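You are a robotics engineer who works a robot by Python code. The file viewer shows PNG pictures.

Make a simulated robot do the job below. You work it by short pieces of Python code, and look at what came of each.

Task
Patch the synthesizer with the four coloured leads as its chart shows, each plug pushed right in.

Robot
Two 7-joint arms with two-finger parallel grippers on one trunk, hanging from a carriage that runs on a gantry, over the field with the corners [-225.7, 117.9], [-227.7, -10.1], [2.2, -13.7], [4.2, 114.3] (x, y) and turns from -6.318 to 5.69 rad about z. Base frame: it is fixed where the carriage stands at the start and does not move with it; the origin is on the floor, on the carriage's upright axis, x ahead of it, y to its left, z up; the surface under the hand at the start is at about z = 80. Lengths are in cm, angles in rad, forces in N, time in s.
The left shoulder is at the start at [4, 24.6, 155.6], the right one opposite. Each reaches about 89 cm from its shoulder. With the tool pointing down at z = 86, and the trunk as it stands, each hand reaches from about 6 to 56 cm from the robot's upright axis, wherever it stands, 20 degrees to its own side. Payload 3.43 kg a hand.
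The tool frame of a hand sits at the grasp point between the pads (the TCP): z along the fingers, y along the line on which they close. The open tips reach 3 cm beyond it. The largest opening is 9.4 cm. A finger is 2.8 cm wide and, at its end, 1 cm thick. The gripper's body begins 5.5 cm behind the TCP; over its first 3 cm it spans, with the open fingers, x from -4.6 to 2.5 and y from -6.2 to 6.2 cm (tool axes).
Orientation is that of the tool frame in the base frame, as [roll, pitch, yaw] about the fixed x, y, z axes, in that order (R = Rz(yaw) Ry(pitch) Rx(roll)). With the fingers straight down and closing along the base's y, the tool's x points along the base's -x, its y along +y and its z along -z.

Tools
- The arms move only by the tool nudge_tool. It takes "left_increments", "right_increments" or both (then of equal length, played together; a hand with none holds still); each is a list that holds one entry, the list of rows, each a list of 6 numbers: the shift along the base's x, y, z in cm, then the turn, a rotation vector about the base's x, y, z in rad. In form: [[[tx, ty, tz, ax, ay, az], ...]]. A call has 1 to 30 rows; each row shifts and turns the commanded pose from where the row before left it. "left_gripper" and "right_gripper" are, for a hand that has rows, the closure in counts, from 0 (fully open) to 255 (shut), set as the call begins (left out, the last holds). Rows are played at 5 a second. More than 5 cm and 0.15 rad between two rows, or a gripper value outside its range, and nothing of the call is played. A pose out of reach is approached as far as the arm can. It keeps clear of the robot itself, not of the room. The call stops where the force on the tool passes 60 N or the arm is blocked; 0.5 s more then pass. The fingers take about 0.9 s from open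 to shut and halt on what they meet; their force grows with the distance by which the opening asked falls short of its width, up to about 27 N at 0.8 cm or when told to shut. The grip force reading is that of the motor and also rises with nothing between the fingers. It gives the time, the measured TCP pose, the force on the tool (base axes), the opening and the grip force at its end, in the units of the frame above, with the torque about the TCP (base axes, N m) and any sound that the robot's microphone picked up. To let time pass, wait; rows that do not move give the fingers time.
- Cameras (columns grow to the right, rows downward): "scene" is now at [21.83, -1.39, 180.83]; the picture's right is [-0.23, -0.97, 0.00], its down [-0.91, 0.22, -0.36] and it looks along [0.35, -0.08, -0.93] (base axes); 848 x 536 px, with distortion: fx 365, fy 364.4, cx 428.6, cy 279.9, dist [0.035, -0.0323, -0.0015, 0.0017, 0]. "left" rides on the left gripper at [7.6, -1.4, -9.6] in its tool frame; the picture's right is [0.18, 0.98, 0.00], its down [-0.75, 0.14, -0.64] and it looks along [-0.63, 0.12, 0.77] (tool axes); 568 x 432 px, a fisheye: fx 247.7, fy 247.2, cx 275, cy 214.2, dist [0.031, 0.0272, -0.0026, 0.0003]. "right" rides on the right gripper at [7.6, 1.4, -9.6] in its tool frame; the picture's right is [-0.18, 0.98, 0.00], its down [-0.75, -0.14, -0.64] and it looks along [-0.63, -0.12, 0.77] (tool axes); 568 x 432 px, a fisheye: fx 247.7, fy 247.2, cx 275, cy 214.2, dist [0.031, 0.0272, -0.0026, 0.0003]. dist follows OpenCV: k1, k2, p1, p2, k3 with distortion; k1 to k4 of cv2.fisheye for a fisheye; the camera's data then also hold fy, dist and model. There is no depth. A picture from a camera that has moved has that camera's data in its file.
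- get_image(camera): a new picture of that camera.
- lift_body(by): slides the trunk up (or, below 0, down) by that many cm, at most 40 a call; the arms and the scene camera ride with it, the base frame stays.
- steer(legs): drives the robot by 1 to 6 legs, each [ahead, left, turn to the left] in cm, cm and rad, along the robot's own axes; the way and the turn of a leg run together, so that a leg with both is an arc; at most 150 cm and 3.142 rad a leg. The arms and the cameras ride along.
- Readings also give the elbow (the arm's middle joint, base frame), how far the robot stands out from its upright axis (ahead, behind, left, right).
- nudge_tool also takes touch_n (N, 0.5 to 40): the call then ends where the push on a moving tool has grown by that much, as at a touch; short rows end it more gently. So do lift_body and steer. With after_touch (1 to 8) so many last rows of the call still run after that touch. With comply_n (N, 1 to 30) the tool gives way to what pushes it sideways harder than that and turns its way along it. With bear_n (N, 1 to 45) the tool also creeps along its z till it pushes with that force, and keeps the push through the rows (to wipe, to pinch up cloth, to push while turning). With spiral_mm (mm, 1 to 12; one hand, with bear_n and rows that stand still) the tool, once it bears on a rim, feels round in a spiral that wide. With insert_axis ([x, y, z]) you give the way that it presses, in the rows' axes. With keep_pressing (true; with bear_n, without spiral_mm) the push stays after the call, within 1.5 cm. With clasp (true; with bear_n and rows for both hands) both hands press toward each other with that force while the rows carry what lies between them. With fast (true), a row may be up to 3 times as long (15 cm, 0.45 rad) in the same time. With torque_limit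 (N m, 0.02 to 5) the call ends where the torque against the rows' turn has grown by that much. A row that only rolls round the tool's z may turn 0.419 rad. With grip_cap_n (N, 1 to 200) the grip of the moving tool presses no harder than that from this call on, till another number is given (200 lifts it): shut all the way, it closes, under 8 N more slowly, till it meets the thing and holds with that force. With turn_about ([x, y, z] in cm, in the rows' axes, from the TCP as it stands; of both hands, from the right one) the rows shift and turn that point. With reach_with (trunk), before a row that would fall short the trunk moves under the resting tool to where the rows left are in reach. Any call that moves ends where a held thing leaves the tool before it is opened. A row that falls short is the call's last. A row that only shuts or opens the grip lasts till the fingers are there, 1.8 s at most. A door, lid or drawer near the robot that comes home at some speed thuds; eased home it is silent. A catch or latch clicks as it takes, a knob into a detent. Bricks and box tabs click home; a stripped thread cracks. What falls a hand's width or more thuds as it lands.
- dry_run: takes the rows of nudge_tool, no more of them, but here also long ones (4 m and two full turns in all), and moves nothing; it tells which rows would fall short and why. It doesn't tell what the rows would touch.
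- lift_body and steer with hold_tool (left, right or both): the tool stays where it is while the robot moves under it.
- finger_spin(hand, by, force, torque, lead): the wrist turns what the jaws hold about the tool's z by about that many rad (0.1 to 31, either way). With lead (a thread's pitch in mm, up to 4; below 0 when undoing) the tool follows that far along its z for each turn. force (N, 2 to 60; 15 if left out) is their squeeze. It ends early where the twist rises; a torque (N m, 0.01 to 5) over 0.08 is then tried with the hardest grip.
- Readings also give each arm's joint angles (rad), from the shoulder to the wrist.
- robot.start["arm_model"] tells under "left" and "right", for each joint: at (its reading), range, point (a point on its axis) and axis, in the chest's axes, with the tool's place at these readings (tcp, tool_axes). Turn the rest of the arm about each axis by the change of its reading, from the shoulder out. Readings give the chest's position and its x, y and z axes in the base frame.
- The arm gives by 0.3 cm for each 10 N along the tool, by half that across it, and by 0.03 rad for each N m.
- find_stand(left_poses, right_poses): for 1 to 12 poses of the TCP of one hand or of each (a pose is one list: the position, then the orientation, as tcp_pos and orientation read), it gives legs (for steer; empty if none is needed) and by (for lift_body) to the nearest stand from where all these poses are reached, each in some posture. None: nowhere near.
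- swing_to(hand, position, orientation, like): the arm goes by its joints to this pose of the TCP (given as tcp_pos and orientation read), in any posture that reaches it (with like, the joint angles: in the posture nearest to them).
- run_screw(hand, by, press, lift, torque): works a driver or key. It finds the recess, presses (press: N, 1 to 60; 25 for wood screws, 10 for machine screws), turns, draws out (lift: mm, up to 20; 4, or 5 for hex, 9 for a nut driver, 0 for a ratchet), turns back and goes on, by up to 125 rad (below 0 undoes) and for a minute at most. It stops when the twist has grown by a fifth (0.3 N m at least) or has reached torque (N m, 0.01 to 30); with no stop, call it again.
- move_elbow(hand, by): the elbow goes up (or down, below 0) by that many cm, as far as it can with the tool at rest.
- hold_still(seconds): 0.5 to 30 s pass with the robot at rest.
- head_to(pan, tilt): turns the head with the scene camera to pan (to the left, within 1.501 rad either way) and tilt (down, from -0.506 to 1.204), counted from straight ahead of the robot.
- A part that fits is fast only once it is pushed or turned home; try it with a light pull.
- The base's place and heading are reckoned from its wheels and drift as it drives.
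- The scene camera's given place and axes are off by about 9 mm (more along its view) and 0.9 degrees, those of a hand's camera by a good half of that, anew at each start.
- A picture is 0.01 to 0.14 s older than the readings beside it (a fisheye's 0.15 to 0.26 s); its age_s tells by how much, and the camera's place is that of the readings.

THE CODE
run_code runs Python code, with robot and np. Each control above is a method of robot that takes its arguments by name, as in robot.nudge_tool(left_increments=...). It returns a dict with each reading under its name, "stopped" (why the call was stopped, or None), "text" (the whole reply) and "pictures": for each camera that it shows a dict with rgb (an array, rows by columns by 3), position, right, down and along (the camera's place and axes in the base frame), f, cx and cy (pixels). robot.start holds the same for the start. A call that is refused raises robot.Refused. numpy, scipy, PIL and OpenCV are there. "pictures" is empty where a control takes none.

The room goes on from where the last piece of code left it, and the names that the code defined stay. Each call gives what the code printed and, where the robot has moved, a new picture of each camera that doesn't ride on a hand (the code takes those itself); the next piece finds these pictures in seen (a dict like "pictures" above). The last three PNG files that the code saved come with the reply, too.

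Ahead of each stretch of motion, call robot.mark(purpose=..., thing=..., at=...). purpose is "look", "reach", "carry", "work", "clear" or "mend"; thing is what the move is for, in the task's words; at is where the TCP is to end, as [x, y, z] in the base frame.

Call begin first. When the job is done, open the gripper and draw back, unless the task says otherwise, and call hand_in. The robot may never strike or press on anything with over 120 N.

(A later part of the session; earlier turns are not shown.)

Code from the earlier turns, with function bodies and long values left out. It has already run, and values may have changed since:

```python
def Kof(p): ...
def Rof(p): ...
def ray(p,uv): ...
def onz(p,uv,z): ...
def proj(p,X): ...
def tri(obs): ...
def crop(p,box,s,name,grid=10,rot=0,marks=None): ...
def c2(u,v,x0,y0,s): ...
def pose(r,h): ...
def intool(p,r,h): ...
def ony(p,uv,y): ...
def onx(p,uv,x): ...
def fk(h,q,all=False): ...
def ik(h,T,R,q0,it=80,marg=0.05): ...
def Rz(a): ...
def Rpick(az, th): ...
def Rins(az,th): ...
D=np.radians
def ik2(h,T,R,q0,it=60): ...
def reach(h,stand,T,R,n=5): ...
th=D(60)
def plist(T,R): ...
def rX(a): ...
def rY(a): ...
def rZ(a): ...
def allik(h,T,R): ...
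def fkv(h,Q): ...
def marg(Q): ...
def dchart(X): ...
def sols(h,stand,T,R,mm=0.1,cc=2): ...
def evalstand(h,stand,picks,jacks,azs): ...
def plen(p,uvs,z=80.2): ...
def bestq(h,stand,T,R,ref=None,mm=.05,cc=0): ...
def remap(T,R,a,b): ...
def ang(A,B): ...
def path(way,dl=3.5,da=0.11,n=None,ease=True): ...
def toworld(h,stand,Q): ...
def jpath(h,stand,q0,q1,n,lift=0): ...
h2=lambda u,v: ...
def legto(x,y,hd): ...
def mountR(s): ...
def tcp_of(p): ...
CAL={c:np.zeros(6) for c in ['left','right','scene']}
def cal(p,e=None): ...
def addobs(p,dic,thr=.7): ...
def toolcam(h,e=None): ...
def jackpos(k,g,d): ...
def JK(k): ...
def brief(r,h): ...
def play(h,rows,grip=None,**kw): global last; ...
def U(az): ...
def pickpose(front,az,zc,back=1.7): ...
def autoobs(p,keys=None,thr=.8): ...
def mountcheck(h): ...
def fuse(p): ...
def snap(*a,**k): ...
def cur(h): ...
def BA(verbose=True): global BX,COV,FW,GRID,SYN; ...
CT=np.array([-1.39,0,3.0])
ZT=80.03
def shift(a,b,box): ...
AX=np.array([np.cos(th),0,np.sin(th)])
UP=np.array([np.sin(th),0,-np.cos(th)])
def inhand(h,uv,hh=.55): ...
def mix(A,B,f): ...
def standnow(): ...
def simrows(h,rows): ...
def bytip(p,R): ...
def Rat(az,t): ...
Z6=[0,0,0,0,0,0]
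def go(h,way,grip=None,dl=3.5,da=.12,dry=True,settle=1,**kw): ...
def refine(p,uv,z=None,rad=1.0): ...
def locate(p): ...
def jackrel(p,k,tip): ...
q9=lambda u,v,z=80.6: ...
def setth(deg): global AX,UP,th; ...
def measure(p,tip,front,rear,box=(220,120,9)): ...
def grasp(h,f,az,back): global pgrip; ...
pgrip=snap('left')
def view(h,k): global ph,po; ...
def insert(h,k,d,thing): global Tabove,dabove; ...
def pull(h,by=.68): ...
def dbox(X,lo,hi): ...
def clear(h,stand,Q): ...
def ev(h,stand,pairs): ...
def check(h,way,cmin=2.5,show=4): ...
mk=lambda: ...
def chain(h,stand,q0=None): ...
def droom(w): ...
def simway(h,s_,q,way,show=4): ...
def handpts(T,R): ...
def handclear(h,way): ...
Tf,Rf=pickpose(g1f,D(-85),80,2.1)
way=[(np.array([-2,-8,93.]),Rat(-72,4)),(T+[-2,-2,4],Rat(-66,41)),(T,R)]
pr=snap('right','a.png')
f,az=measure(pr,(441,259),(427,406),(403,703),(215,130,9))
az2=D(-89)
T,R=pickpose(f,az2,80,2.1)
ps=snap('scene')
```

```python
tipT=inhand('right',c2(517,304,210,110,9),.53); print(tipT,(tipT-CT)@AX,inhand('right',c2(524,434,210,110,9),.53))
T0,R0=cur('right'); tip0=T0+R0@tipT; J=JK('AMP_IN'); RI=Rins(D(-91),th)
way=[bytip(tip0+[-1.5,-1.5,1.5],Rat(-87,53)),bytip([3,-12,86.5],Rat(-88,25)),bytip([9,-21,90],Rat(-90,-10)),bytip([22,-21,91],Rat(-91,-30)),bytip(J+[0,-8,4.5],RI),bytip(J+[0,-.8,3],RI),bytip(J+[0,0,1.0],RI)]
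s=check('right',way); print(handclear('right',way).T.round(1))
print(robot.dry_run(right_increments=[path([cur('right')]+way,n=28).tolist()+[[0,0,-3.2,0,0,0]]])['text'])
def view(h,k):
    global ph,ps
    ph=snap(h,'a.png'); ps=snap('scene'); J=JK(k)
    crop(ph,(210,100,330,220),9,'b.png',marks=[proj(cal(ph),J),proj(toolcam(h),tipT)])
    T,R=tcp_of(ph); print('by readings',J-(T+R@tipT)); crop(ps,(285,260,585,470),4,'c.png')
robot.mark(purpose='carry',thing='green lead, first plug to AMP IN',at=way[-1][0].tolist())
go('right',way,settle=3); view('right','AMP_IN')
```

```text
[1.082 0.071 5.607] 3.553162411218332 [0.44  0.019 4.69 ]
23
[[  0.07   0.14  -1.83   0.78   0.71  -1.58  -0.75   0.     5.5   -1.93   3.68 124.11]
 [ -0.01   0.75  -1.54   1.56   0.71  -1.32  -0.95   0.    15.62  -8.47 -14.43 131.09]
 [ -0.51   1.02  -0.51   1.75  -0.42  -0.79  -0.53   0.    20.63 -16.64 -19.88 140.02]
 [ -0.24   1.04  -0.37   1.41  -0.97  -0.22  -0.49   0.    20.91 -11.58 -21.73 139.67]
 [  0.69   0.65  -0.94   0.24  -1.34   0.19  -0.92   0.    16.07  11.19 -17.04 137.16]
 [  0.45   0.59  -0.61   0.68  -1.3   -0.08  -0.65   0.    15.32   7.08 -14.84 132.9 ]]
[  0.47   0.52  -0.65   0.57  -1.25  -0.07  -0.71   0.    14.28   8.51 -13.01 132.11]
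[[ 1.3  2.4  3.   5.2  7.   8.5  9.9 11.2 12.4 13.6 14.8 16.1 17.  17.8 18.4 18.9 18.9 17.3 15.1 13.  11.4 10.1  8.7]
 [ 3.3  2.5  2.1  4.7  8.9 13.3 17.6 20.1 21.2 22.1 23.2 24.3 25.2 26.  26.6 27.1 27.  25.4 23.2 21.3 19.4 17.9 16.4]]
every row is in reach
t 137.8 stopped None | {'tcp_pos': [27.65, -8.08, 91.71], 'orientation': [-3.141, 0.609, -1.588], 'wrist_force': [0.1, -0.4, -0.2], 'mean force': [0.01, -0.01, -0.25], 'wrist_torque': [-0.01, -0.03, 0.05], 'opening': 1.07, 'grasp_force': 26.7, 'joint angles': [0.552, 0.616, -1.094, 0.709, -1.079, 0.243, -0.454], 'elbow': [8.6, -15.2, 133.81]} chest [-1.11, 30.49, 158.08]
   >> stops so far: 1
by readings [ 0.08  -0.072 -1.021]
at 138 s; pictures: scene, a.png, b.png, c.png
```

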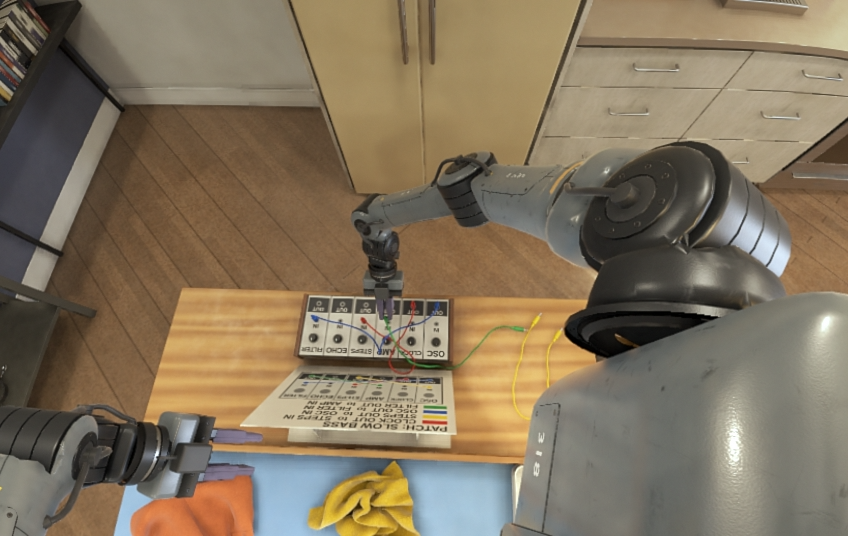

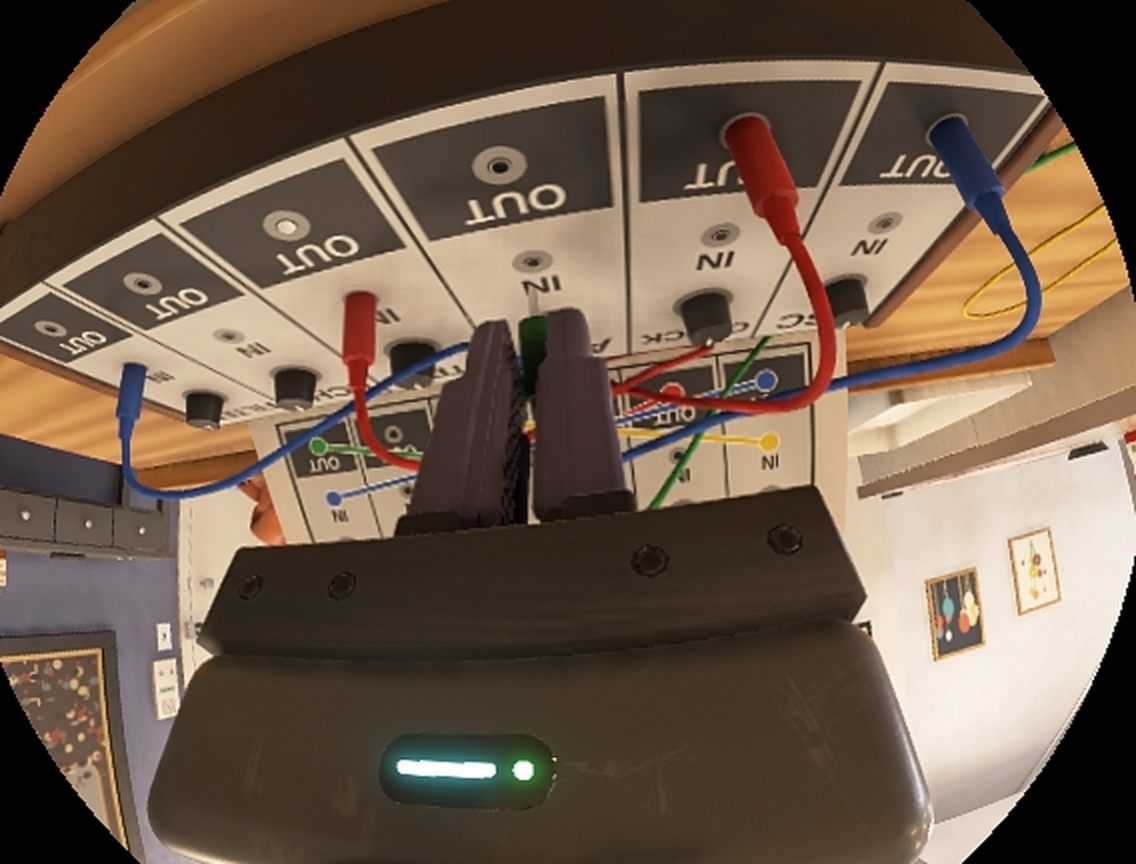

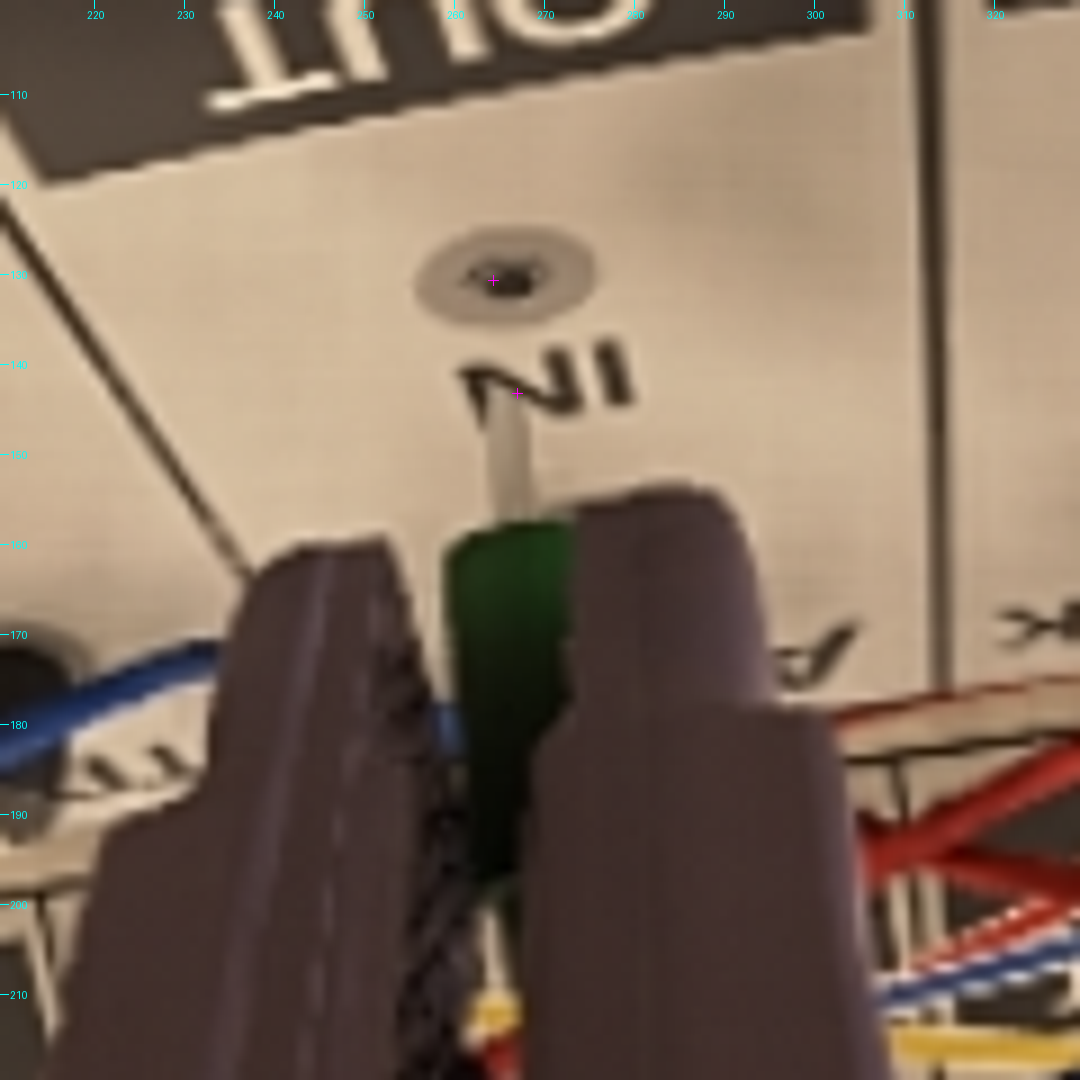

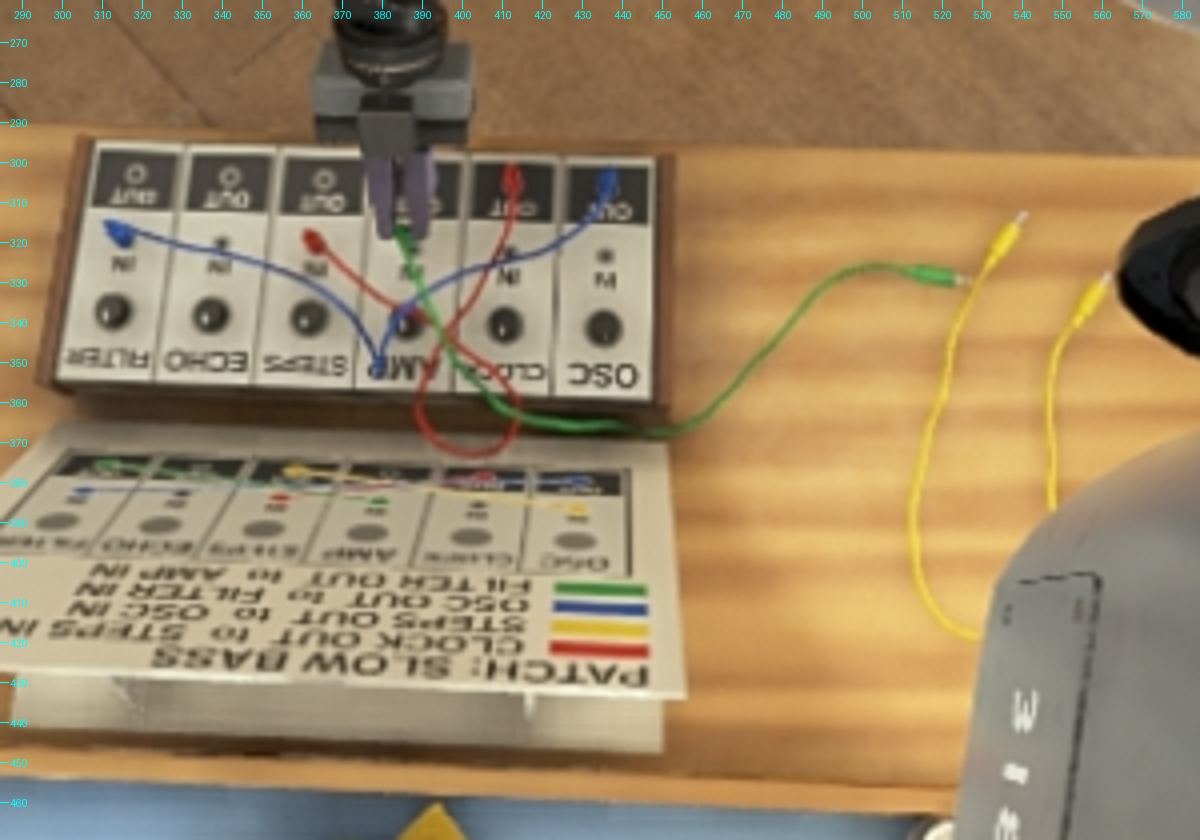

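```python
autoobs(ph,['AMP_IN','AMP_OUT','STEPS_OUT','ECHO_OUT','ECHO_IN','FILTER_OUT','CLOCK_IN','OSC_IN']); BA(False)
tipT=inhand('right',c2(505,384,210,100,9),.53); print(tipT,(tipT-CT)@AX)
d=jackrel(ph,'AMP_IN',tipT); print(d)
po=snap('left'); autoobs(po,['ECHO_IN','ECHO_OUT','STEPS_OUT','OSC_IN']); x=locate(po); c=cal(po,CAL['left']+np.r_[0,0,0,x[3:]]); J=JK('AMP_IN'); tp=J+x[:3]-d; u=proj(c,J).astype(int)
crop(po,(u[0]-15,u[1]-15,u[0]+30,u[1]+30),22,'c.png',marks=proj(c,[J+x[:3],tp,tp+[0,0,1.5],tp+[0,0,4.2]]))
```

```text
54 AMP_IN [266.1 130.4] [ 1.8 -0.3] 0.93  | 54 AMP_OUT [249.3  82.5] [ 2.  -0.2] 0.96  | 54 STEPS_OUT [142.8 112.6] [ 1.4 -0.2] 0.96  | 54 ECHO_OUT [ 70.9 141.6] [ 0.7 -0. ] 0.96  | 54 ECHO_IN [113.9 167.8] [0.6 0.1] 0.97  | 54 FILTER_OUT [ 25. 164.] [0.5 0.1] 0.92  | 54 CLOCK_IN [359.7 117. ] [ 1.7 -0.2] 0.92  | 54 OSC_IN [442.  111.1] [ 1.6 -0. ] 0.95  | 
{'left': array([-0.446,  0.332,  0.955,  0.003,  0.002, -0.005]), 'right': array([ 0.437,  0.036, -0.42 , -0.005, -0.001,  0.   ]), 'scene': array([ 0.059, -0.643,  1.153,  0.003, -0.009,  0.012])} 
grid [85.515  6.598  4.802] finger [1.37  2.972 0.084] syn [[30.89, -8.248, -0.018], [30.929, -8.238, -0.018], [30.888, -8.355, -0.018]]
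[ 1.144 -0.01   5.695] 3.6608161772438677
locate [-0.076  0.     0.02  -0.    -0.     0.001] rms 0.09 8
[-0.122 -0.082 -0.89 ]
56 ECHO_IN [469.8  24.4] [-0.3 -0.4] 0.99  | 56 ECHO_OUT [489.1  34.6] [-0.2 -0.4] 0.94  | 56 STEPS_OUT [468.6  60.2] [-0.3 -0.3] 0.88  | 56 OSC_IN [403.5 114.7] [-0.4 -0.2] 0.99  | 
locate [ 0.04   0.093  0.006 -0.     0.     0.   ] rms 0.03 4
at 138 s; pictures: c.png
```

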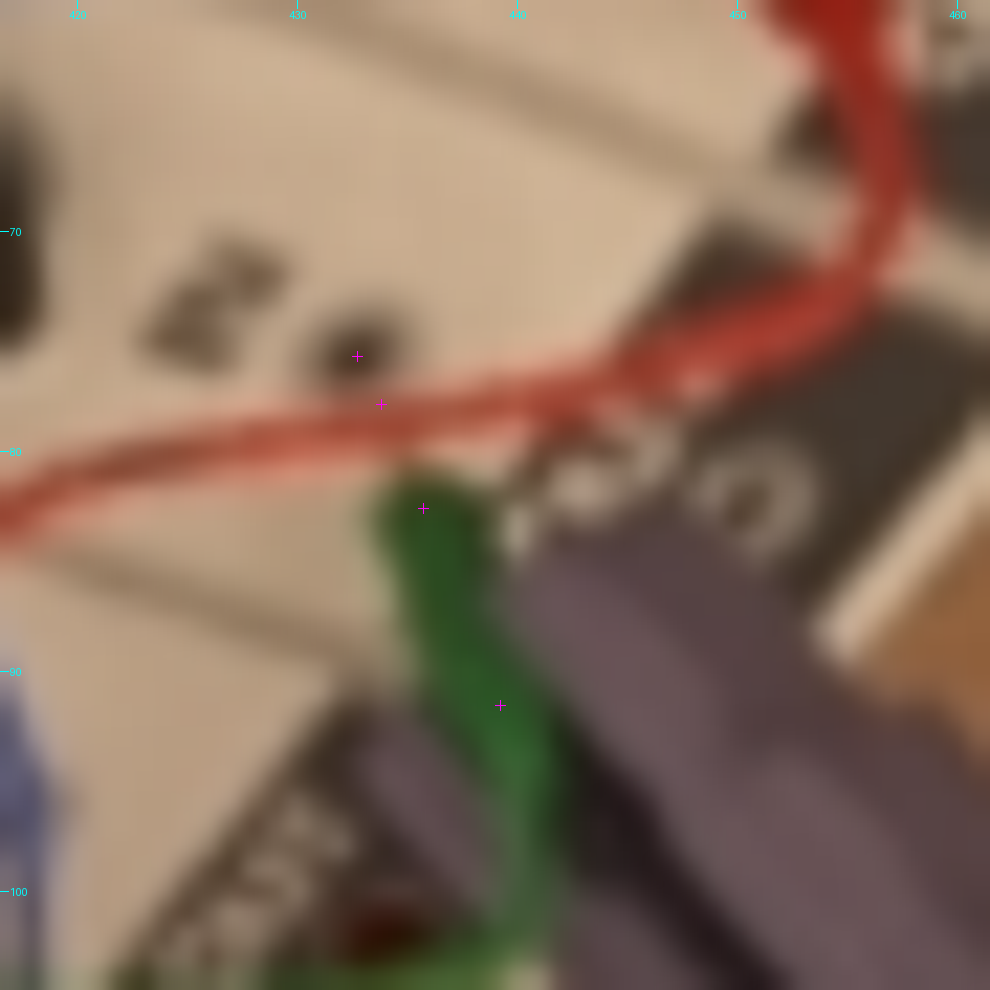

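```python
r=insert('right','AMP_IN',d,'green plug into AMP IN')
if 'snap' in r['text'] and not r['stopped']: pull('right',.78)
view('right','AMP_IN'); crop(ps,(440,295,570,380),9,'c.png')
```

```text
t 141.9 stopped stopped in row 17 (right hand): the force on the tool changed by as much as was asked; the commanded pose now lies on the row's line, as far along as the tool got | {'tcp_pos': [27.61, -8.17, 89.14], 'orientation': [3.139, 0.628, -1.588], 'wrist_force': [-0.9, -0.1, 0.3], 'mean force': [-3.28, 2.12, 17.44], 'wrist_torque': [-0.07, 0.04, 0.03], 'opening': 1.07, 'grasp_force': 26.9, 'joint angles': [0.649, 0.449, -1.326, 0.353, -1.042, 0.483, -0.527], 'elbow': [13.07, -10.87, 132.97]} chest [-1.11, 30.48, 158.06]
   >> heard: snap
   >> stops so far: 1
   >> stopped in row 17 (right hand): the force on the tool changed by as much as was asked; the commanded pose now lies on the row's line, as far along as the tool got
depth [-0.09   0.025  1.649]
by readings [ 0.01  -0.064  1.592]
at 142 s; pictures: scene, a.png, b.png, c.png
```

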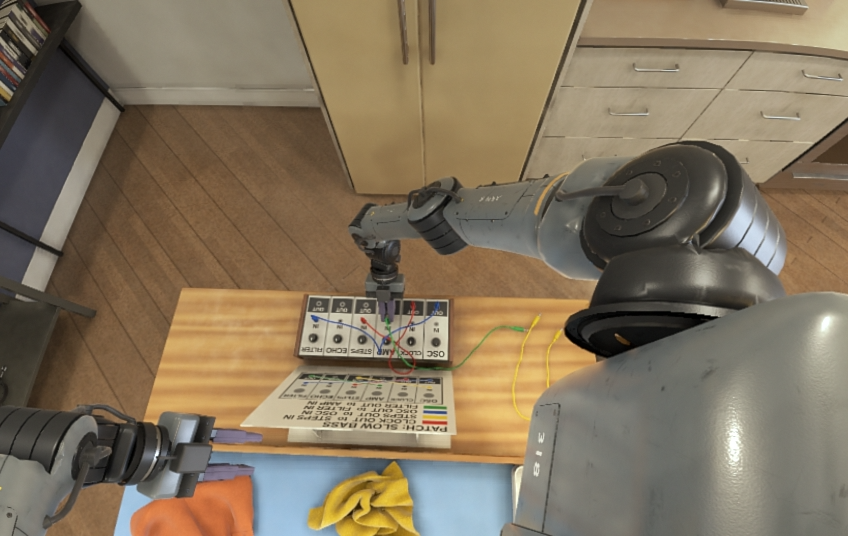

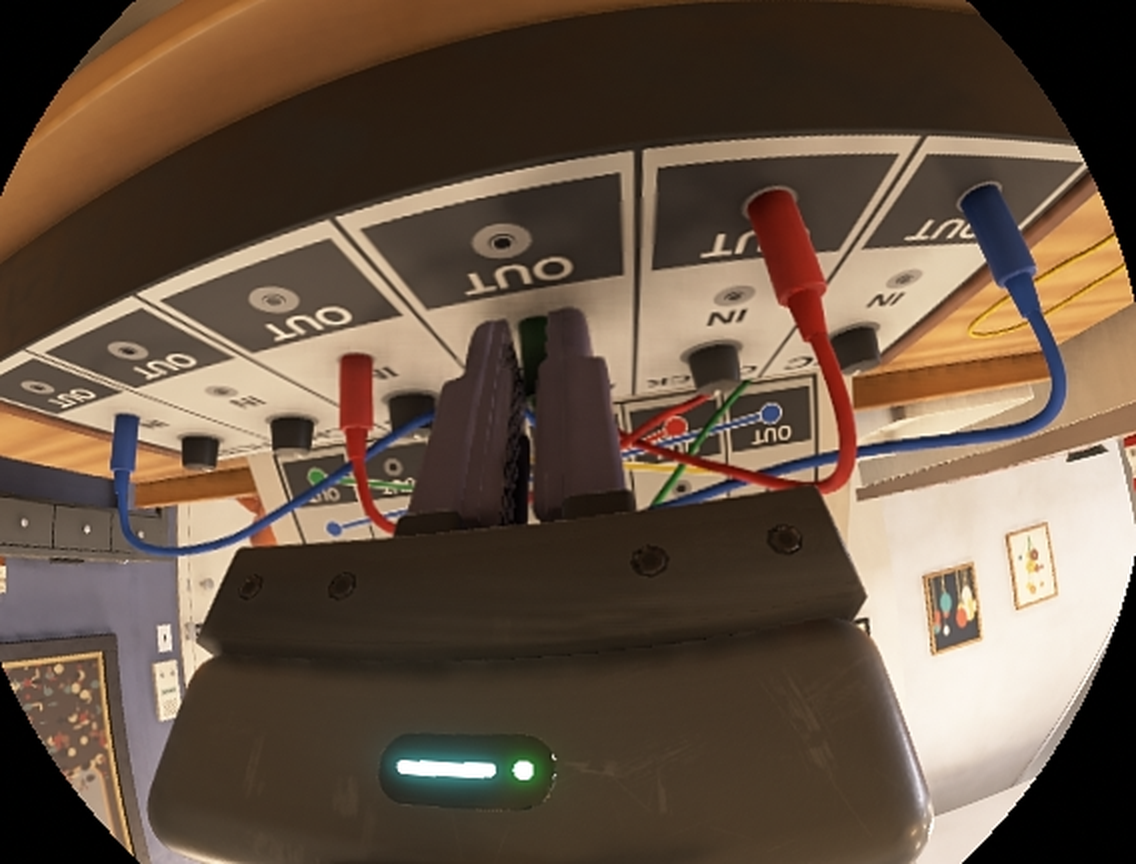

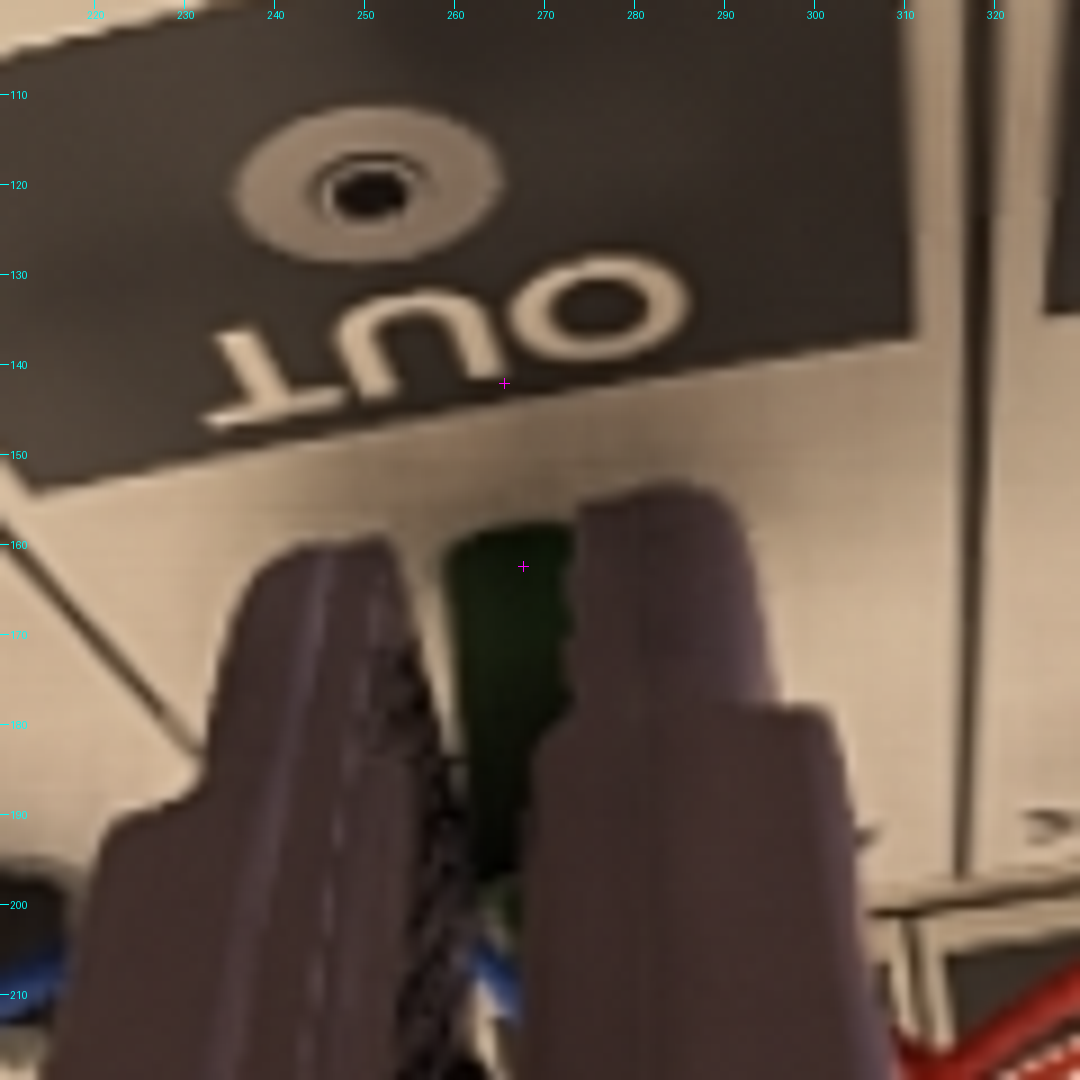

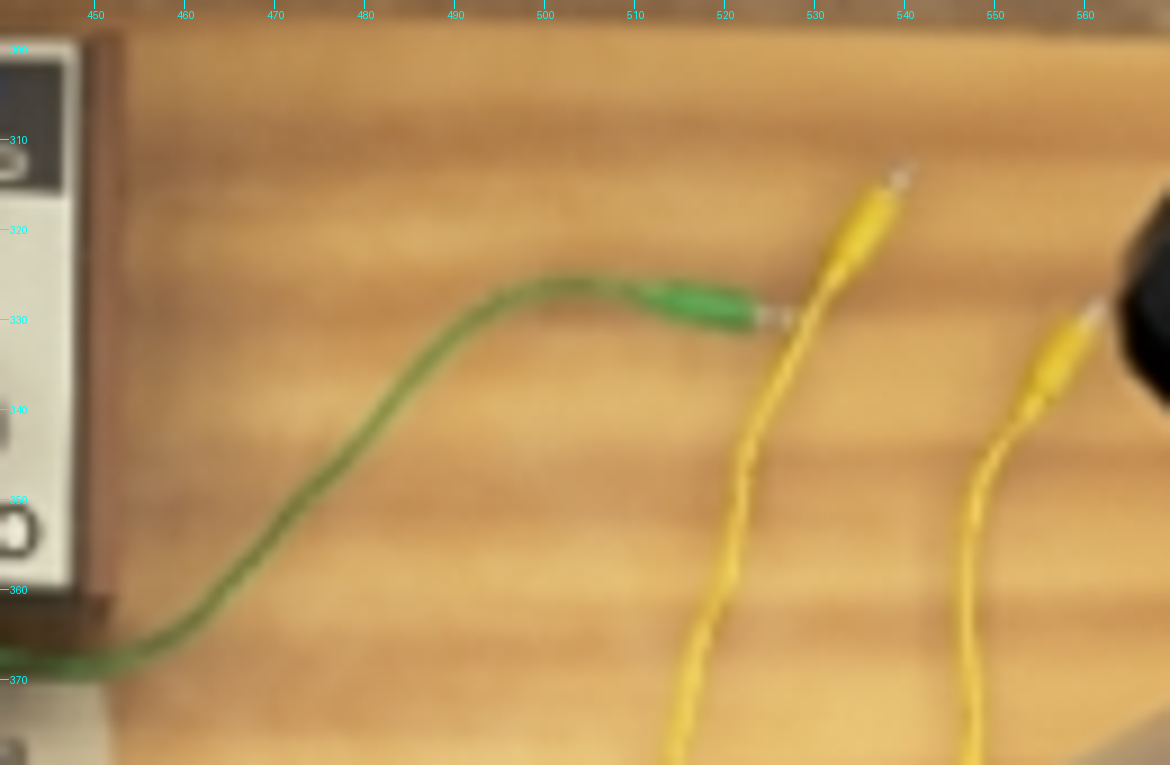

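```python
Tin=cur('right')[0]; play('right',[[0,0,.15,0,0,0],Z6,Z6,Z6]); print(cur('right')[0]-Tin)
f,az=measure(ps,(797,320),(755,313),(668,299),(440,295,9))
setth(55); T0,R0=cur('right'); a_=np.degrees(az)-360; T,R=pickpose(f,az,82.8,2.1); Tf,Rf=pickpose(f,az,80,2.1)
way=[(T0+[0,-3,3],R0),(np.array([24,-17,96.]),Rat(-105,-30)),(np.array([6,-17,97.]),Rat(-150,0)),(T+[1,-2,6],Rat(a_+5,42)),(T,R)]
s=check('right',way+[(Tf,Rf)],cmin=0); print(handclear('right',way+[(Tf,Rf)]).T.round(1))
J=JK('FILTER_OUT'); RI=Rins(D(-160),th); tip0=Tf+Rf@tipT
mk=lambda:[bytip(tip0+[0,0,5],Rat(a_,48)),bytip([3,-3,98],Rat(-180,0)),bytip([25,-1,101],Rat(-170,-25)),bytip([44,-3,100],Rat(-162,-35)),bytip(J+[0,0,9],RI),bytip(J+[0,0,1.0],RI)]
st=standnow(); q=simway('right',st,s[-1,:7],[(Tf,Rf)]+mk()+[bytip(J-[0,0,2.1],RI)])
```

```text
t 142.8 stopped None | {'tcp_pos': [27.6, -8.15, 89.15], 'orientation': [3.137, 0.622, -1.59], 'wrist_force': [0.0, -1.2, -3.4], 'mean force': [0.0, -2.03, -2.13], 'wrist_torque': [-0.18, -0.02, -0.02], 'opening': 1.07, 'grasp_force': 27.0, 'joint angles': [0.644, 0.454, -1.304, 0.367, -1.045, 0.459, -0.532], 'elbow': [13.16, -11.07, 133.47]} chest [-1.12, 30.48, 158.08]
   >> stops so far: 1
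[-0.049  0.039  0.027]
front [-10.491  -5.581  80.61 ] az 171.4 barrel 2.71 pin 1.31
28
[[  0.63   0.5   -1.23   0.43  -1.08   0.39  -0.55   0.    13.72  12.08 -12.4  133.6 ]
 [  0.31   0.9   -0.79   1.06  -1.03   0.13  -0.22   0.    19.18  -0.49 -20.93 136.99]
 [ -0.07   1.08  -0.63   1.49  -0.81  -0.14   0.26   0.    21.16  -8.91 -22.92 140.47]
 [ -0.33   1.2   -0.58   1.72  -0.65  -0.4    0.65   0.    22.07 -12.67 -23.86 144.01]
 [ -0.33   1.13  -0.59   1.73  -0.91  -0.62   1.05   0.    21.6  -13.   -22.81 142.18]
 [ -0.2    0.91  -0.63   1.54  -1.32  -0.76   1.45   0.    19.37 -11.38 -18.62 135.67]
 [  0.12   0.67  -1.02   1.02  -1.44  -0.57   1.67   0.    14.17  -2.92 -13.83 130.17]]
[  0.25   0.26  -0.53   0.05  -1.    -0.95   0.82   0.     7.98   5.69  -4.02 126.69]
[[ 7.2  9.2 11.8 14.2 15.2 15.4 15.6 15.8 16.  16.2 16.5 16.8 16.8 16.9 16.9 16.8 16.3 15.7 15.1 14.5 14.  13.6 13.3 12.4 10.5  7.6  5.2  3.9]
 [15.2 17.4 20.2 22.7 23.8 24.  24.2 24.4 24.5 24.6 24.7 24.7 24.8 24.8 24.8 24.4 23.8 23.1 22.1 20.9 19.4 17.8 16.  14.  10.6  6.3  3.5  2.2]]
[[  0.24   0.35  -0.92   0.29  -1.28  -0.64   1.24   0.     8.49   3.79  -5.57 126.73]
 [ -0.14   0.87  -0.79   1.55  -1.36  -0.67   1.8    0.    18.88 -10.3  -17.87 134.52]
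 [ -0.32   1.12  -0.7    2.06  -1.03  -0.79   1.78   0.    21.43 -13.21 -22.4  141.6 ]
 [ -0.37   1.2   -0.68   2.22  -0.58  -0.86   1.46   0.    20.42 -13.41 -23.67 144.12]
 [ -0.19   1.05  -0.65   2.13  -0.47  -0.8    1.17   0.    20.82 -11.1  -21.67 139.37]
 [  0.11   0.82  -0.66   1.81  -0.59  -0.65   1.     0.    18.36  -3.95 -18.39 134.  ]
 [  0.31   0.71  -0.67   1.41  -0.61  -0.39   0.78   0.    16.94   2.1  -16.97 133.2 ]
 [  0.46   0.5   -0.78   0.78  -0.5   -0.08   0.5    0.    13.85   8.42 -12.13 131.49]]
[  0.58   0.34  -0.85   0.37  -0.46   0.12   0.41   0.    11.47  13.54  -7.99 131.78]
at 143 s; pictures: scene
```

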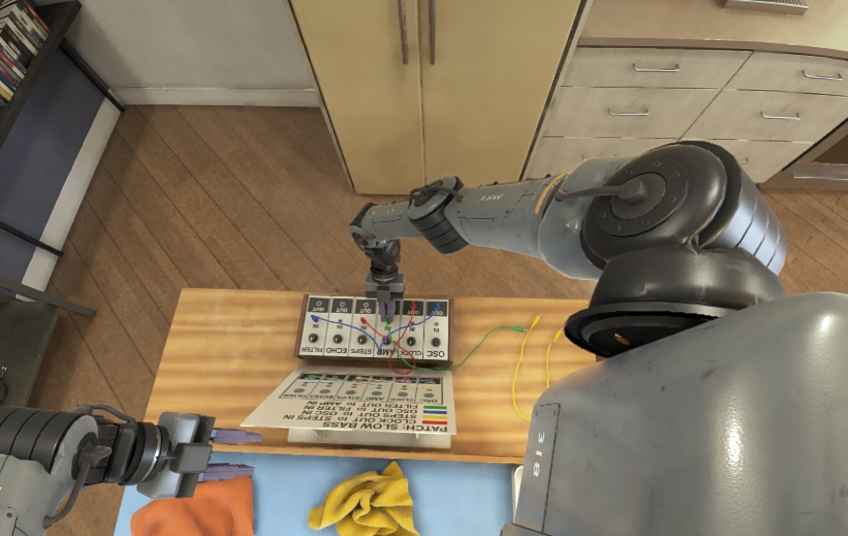

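```python
setth(51); T,R=pickpose(f,az,86.8,2.2); Tf,Rf=pickpose(f,az,80,2.2)
way=[(T0+[0,-3,3],R0),(np.array([24,-17,96.]),Rat(-105,-30)),(np.array([6,-17,98.]),Rat(-150,0)),(T+[2,-3,4],Rat(a_+8,38)),(T,R)]
s=check('right',way,cmin=0)
s2=st[:3]+(st[3]-4,); q=simway('right',s2,s[-1,:7],[(T-[0,0,4],R),(Tf-[0,0,.3],Rf)]); print(toworld('right',s2,q)[0])
RI=Rins(D(-155),th); tipT=CT+3.65*AX+.53*UP; tip0=Tf+Rf@tipT
q=simway('right',s2,q,[(Tf,Rf)]+mk()+[bytip(J-[0,0,2.1],RI)])
print(robot.dry_run(right_increments=[path([cur('right')]+way,n=28).tolist()+[[0,0,-3.2,0,0,0]]])['text'])
```

```text
26
[[  0.63   0.5   -1.23   0.44  -1.08   0.39  -0.55   0.    13.73  12.07 -12.42 133.61]
 [  0.3    0.9   -0.79   1.07  -1.03   0.12  -0.21   0.    19.24  -0.75 -21.   137.05]
 [ -0.09   1.11  -0.62   1.53  -0.8   -0.15   0.29   0.    21.36  -9.3  -23.23 141.13]
 [ -0.35   1.23  -0.58   1.76  -0.65  -0.41   0.7    0.    22.3  -12.73 -24.31 145.03]
 [ -0.32   1.14  -0.58   1.76  -0.96  -0.63   1.11   0.    21.68 -12.88 -22.99 142.44]
 [ -0.18   0.9   -0.64   1.55  -1.39  -0.77   1.54   0.    19.28 -10.95 -18.53 135.41]
 [  0.16   0.7   -1.12   1.08  -1.45  -0.48   1.76   0.    14.98  -2.42 -14.9  130.96]]
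[  0.18   0.66  -1.15   0.99  -1.45  -0.45   1.74   0.    13.74  -1.41 -13.87 130.26]
[[  0.2    0.61  -1.17   0.88  -1.41  -0.44   1.68   0.     8.37  -0.53 -12.61 125.49]]
[  0.22   0.55  -1.19   0.76  -1.36  -0.42   1.61   0.     7.04   0.52 -11.12 124.7 ]
[[[ -3.197   5.624 154.08 ]
  [  0.521 -11.116 124.699]
  [ 12.791 -12.367  99.037]
  [  7.726  -8.347  94.648]
  [ -6.868  -6.136  82.684]]]
[[  0.19   0.63  -1.16   0.92  -1.4   -0.44   1.69   0.     8.69  -0.98 -13.   125.7 ]
 [  0.     1.02  -1.03   1.74  -1.33  -0.56   1.98   0.    20.39  -8.21 -21.51 134.18]
 [ -0.08   1.26  -0.96   2.2   -1.04  -0.74   1.97   0.    20.92 -10.05 -25.12 141.22]
 [ -0.09   1.33  -0.93   2.33  -0.66  -0.85   1.67   0.    19.18 -10.15 -25.97 143.55]
 [  0.04   1.18  -0.85   2.23  -0.56  -0.8    1.4    0.    20.29  -7.92 -24.57 139.14]
 [  0.28   0.94  -0.82   1.91  -0.65  -0.65   1.21   0.    19.59  -1.62 -21.51 133.62]
 [  0.41   0.84  -0.82   1.51  -0.6   -0.32   0.92   0.    18.49   2.37 -20.24 132.69]
 [  0.48   0.64  -0.92   0.96  -0.49   0.01   0.62   0.    15.78   6.81 -15.75 129.58]]
[  0.52   0.53  -0.96   0.72  -0.45   0.13   0.55   0.    14.14   9.47 -12.91 128.52]
every row is in reach
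at 143 s; pictures: scene
```

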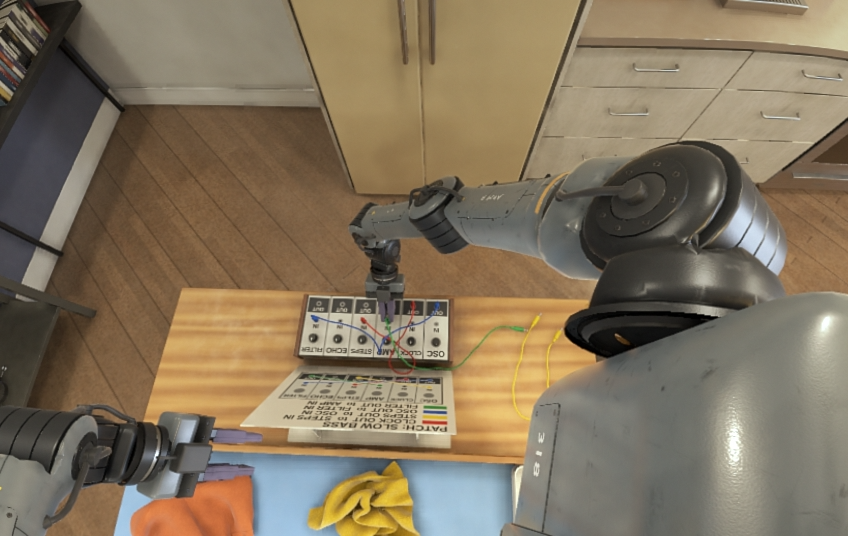

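```python
robot.mark(purpose='clear',thing='green plug in AMP IN',at=way[0][0].tolist())
play('right',[[0,0,-.06,0,0,0],Z6,Z6],grip=165)
robot.mark(purpose='reach',thing='green lead, second plug',at=Tf.tolist())
go('right',way,settle=0)
last=robot.lift_body(by=-4); brief(last,'right'); last=robot.hold_still(seconds=.5)
pr=snap('right'); crop(pr,(215,130,335,250),9,'b.png'); pl=snap('left'); crop(pl,(340,10,540,240),5,'a.png')
```

```text
t 144.0 stopped None | {'tcp_pos': [27.62, -8.13, 89.25], 'orientation': [3.135, 0.633, -1.589], 'wrist_force': [0.2, 0.4, 0.1], 'mean force': [-0.38, -0.25, 0.1], 'wrist_torque': [-0.01, 0.03, 0.0], 'opening': 3.36, 'grasp_force': 0.0, 'joint angles': [0.653, 0.443, -1.344, 0.344, -1.038, 0.503, -0.524], 'elbow': [13.4, -10.71, 133.34]} chest [-1.11, 30.49, 158.09]
   >> stops so far: 1
t 149.3 stopped None | {'tcp_pos': [-7.13, -6.13, 89.94], 'orientation': [-3.139, -0.891, 2.986], 'wrist_force': [0.2, -0.5, -0.2], 'wrist_torque': [0.0, 0.02, 0.0], 'opening': 3.36, 'grasp_force': 0.0, 'joint angles': [0.169, 0.66, -1.127, 0.995, -1.452, -0.461, 1.74], 'elbow': [-1.94, -14.01, 130.25]} chest [-1.12, 30.47, 158.1]
   >> stops so far: 1
t 150.4 stopped None | {'tcp_pos': [-6.95, -6.0, 85.81], 'orientation': [-3.14, -0.892, 2.99], 'wrist_force': [0.4, 0.2, -1.0], 'wrist_torque': [0.0, 0.03, 0.03], 'opening': 3.36, 'grasp_force': 0.0, 'joint angles': [0.171, 0.654, -1.129, 0.988, -1.452, -0.463, 1.737], 'elbow': [-1.83, -13.71, 126.12]} chest [-1.1, 30.45, 154.11]
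   >> stops so far: 1
at 151 s; pictures: scene, b.png, a.png
```

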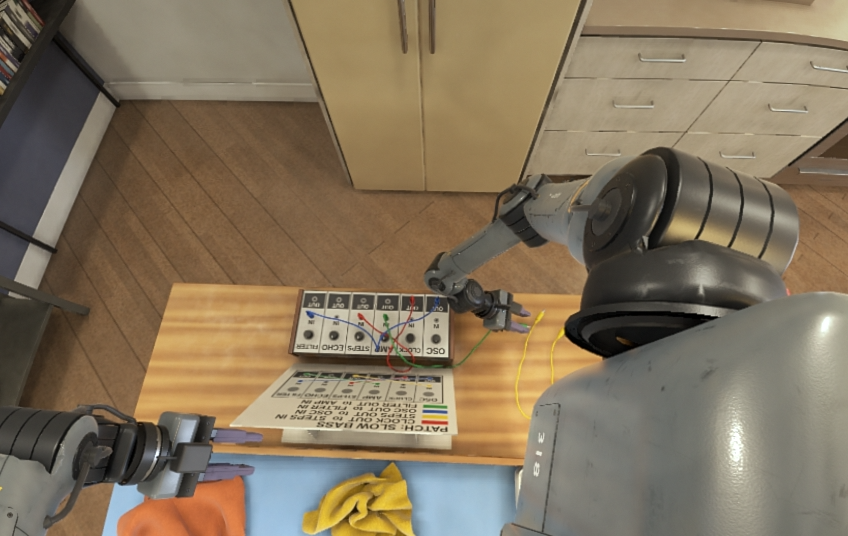

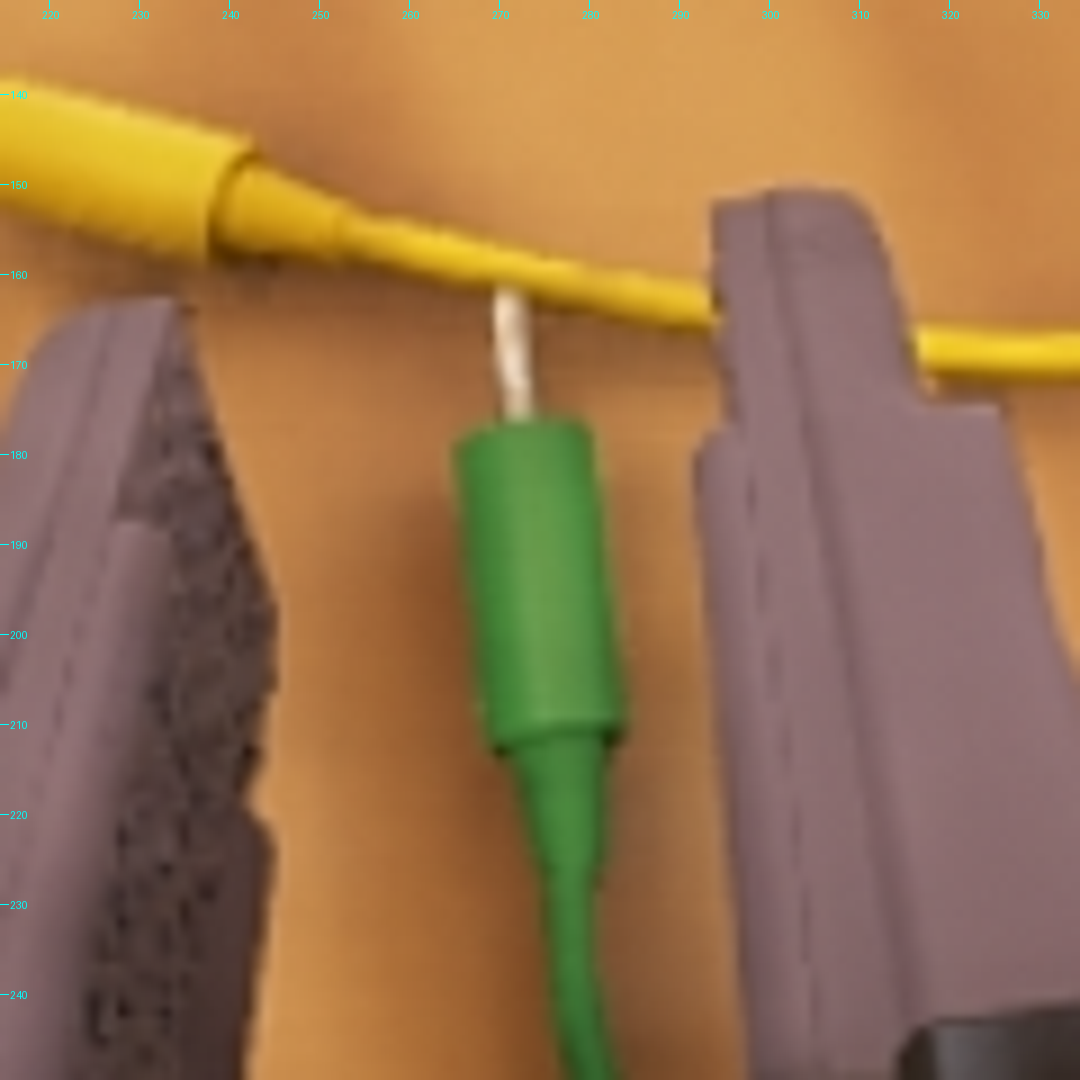

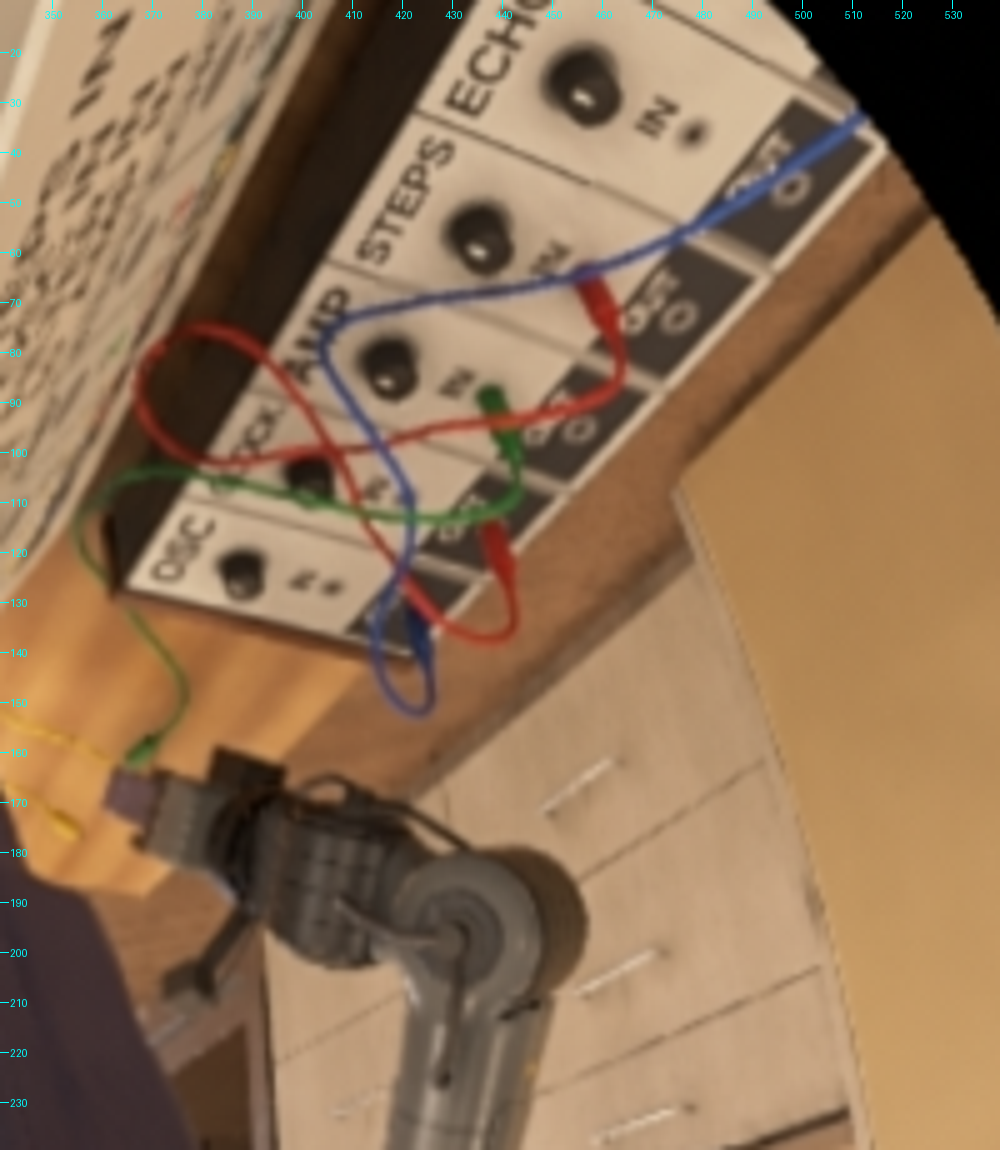

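```python
f,az=measure(pr,(508,284),(522,436),(558,737),(215,130,9))
T,R=pickpose(f,az,ZT-.3,2.18); print(robot.dry_run(right_increments=[path([cur('right'),(T,R)],n=5,ease=False).tolist()])['text'])
grasp('right',f,az,2.18); crop(pgrip,(210,110,330,230),9,'b.png')
```

```text
front [-10.385  -5.688  80.61 ] az 170.8 barrel 2.6 pin 1.4
every row is in reach
t 153.5 stopped stopped in row 11 (right hand): the force on the tool changed by as much as was asked; the commanded pose now lies on the row's line, as far along as the tool got | {'tcp_pos': [-6.66, -6.14, 82.87], 'orientation': [-3.137, -0.894, 2.98], 'wrist_force': [0.8, 0.2, -0.2], 'wrist_torque': [0.03, 0.03, 0.01], 'opening': 3.36, 'grasp_force': 0.5, 'joint angles': [0.234, 0.564, -1.232, 0.775, -1.363, -0.386, 1.634], 'elbow': [0.52, -11.43, 124.99]} chest [-1.1, 30.45, 154.14]
   >> stops so far: 1
   >> stopped in row 11 (right hand): the force on the tool changed by as much as was asked; the commanded pose now lies on the row's line, as far along as the tool got
corner [-8.111 -5.96  79.986]
t 154.5 stopped None | {'tcp_pos': [-6.87, -6.24, 82.88], 'orientation': [-3.137, -0.894, 2.98], 'wrist_force': [0.2, 0.1, 0.0], 'mean force': [0.22, 0.02, 0.18], 'wrist_torque': [0.0, -0.01, 0.03], 'opening': 1.09, 'grasp_force': 27.1, 'joint angles': [0.232, 0.565, -1.232, 0.777, -1.361, -0.387, 1.634], 'elbow': [0.8, -11.38, 125.0]} chest [-1.1, 30.45, 154.15]
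   >> stops so far: 1
corner [-8.285 -5.971 80.001] tilt 51.157961973367485
at 155 s; pictures: scene, b.png
```

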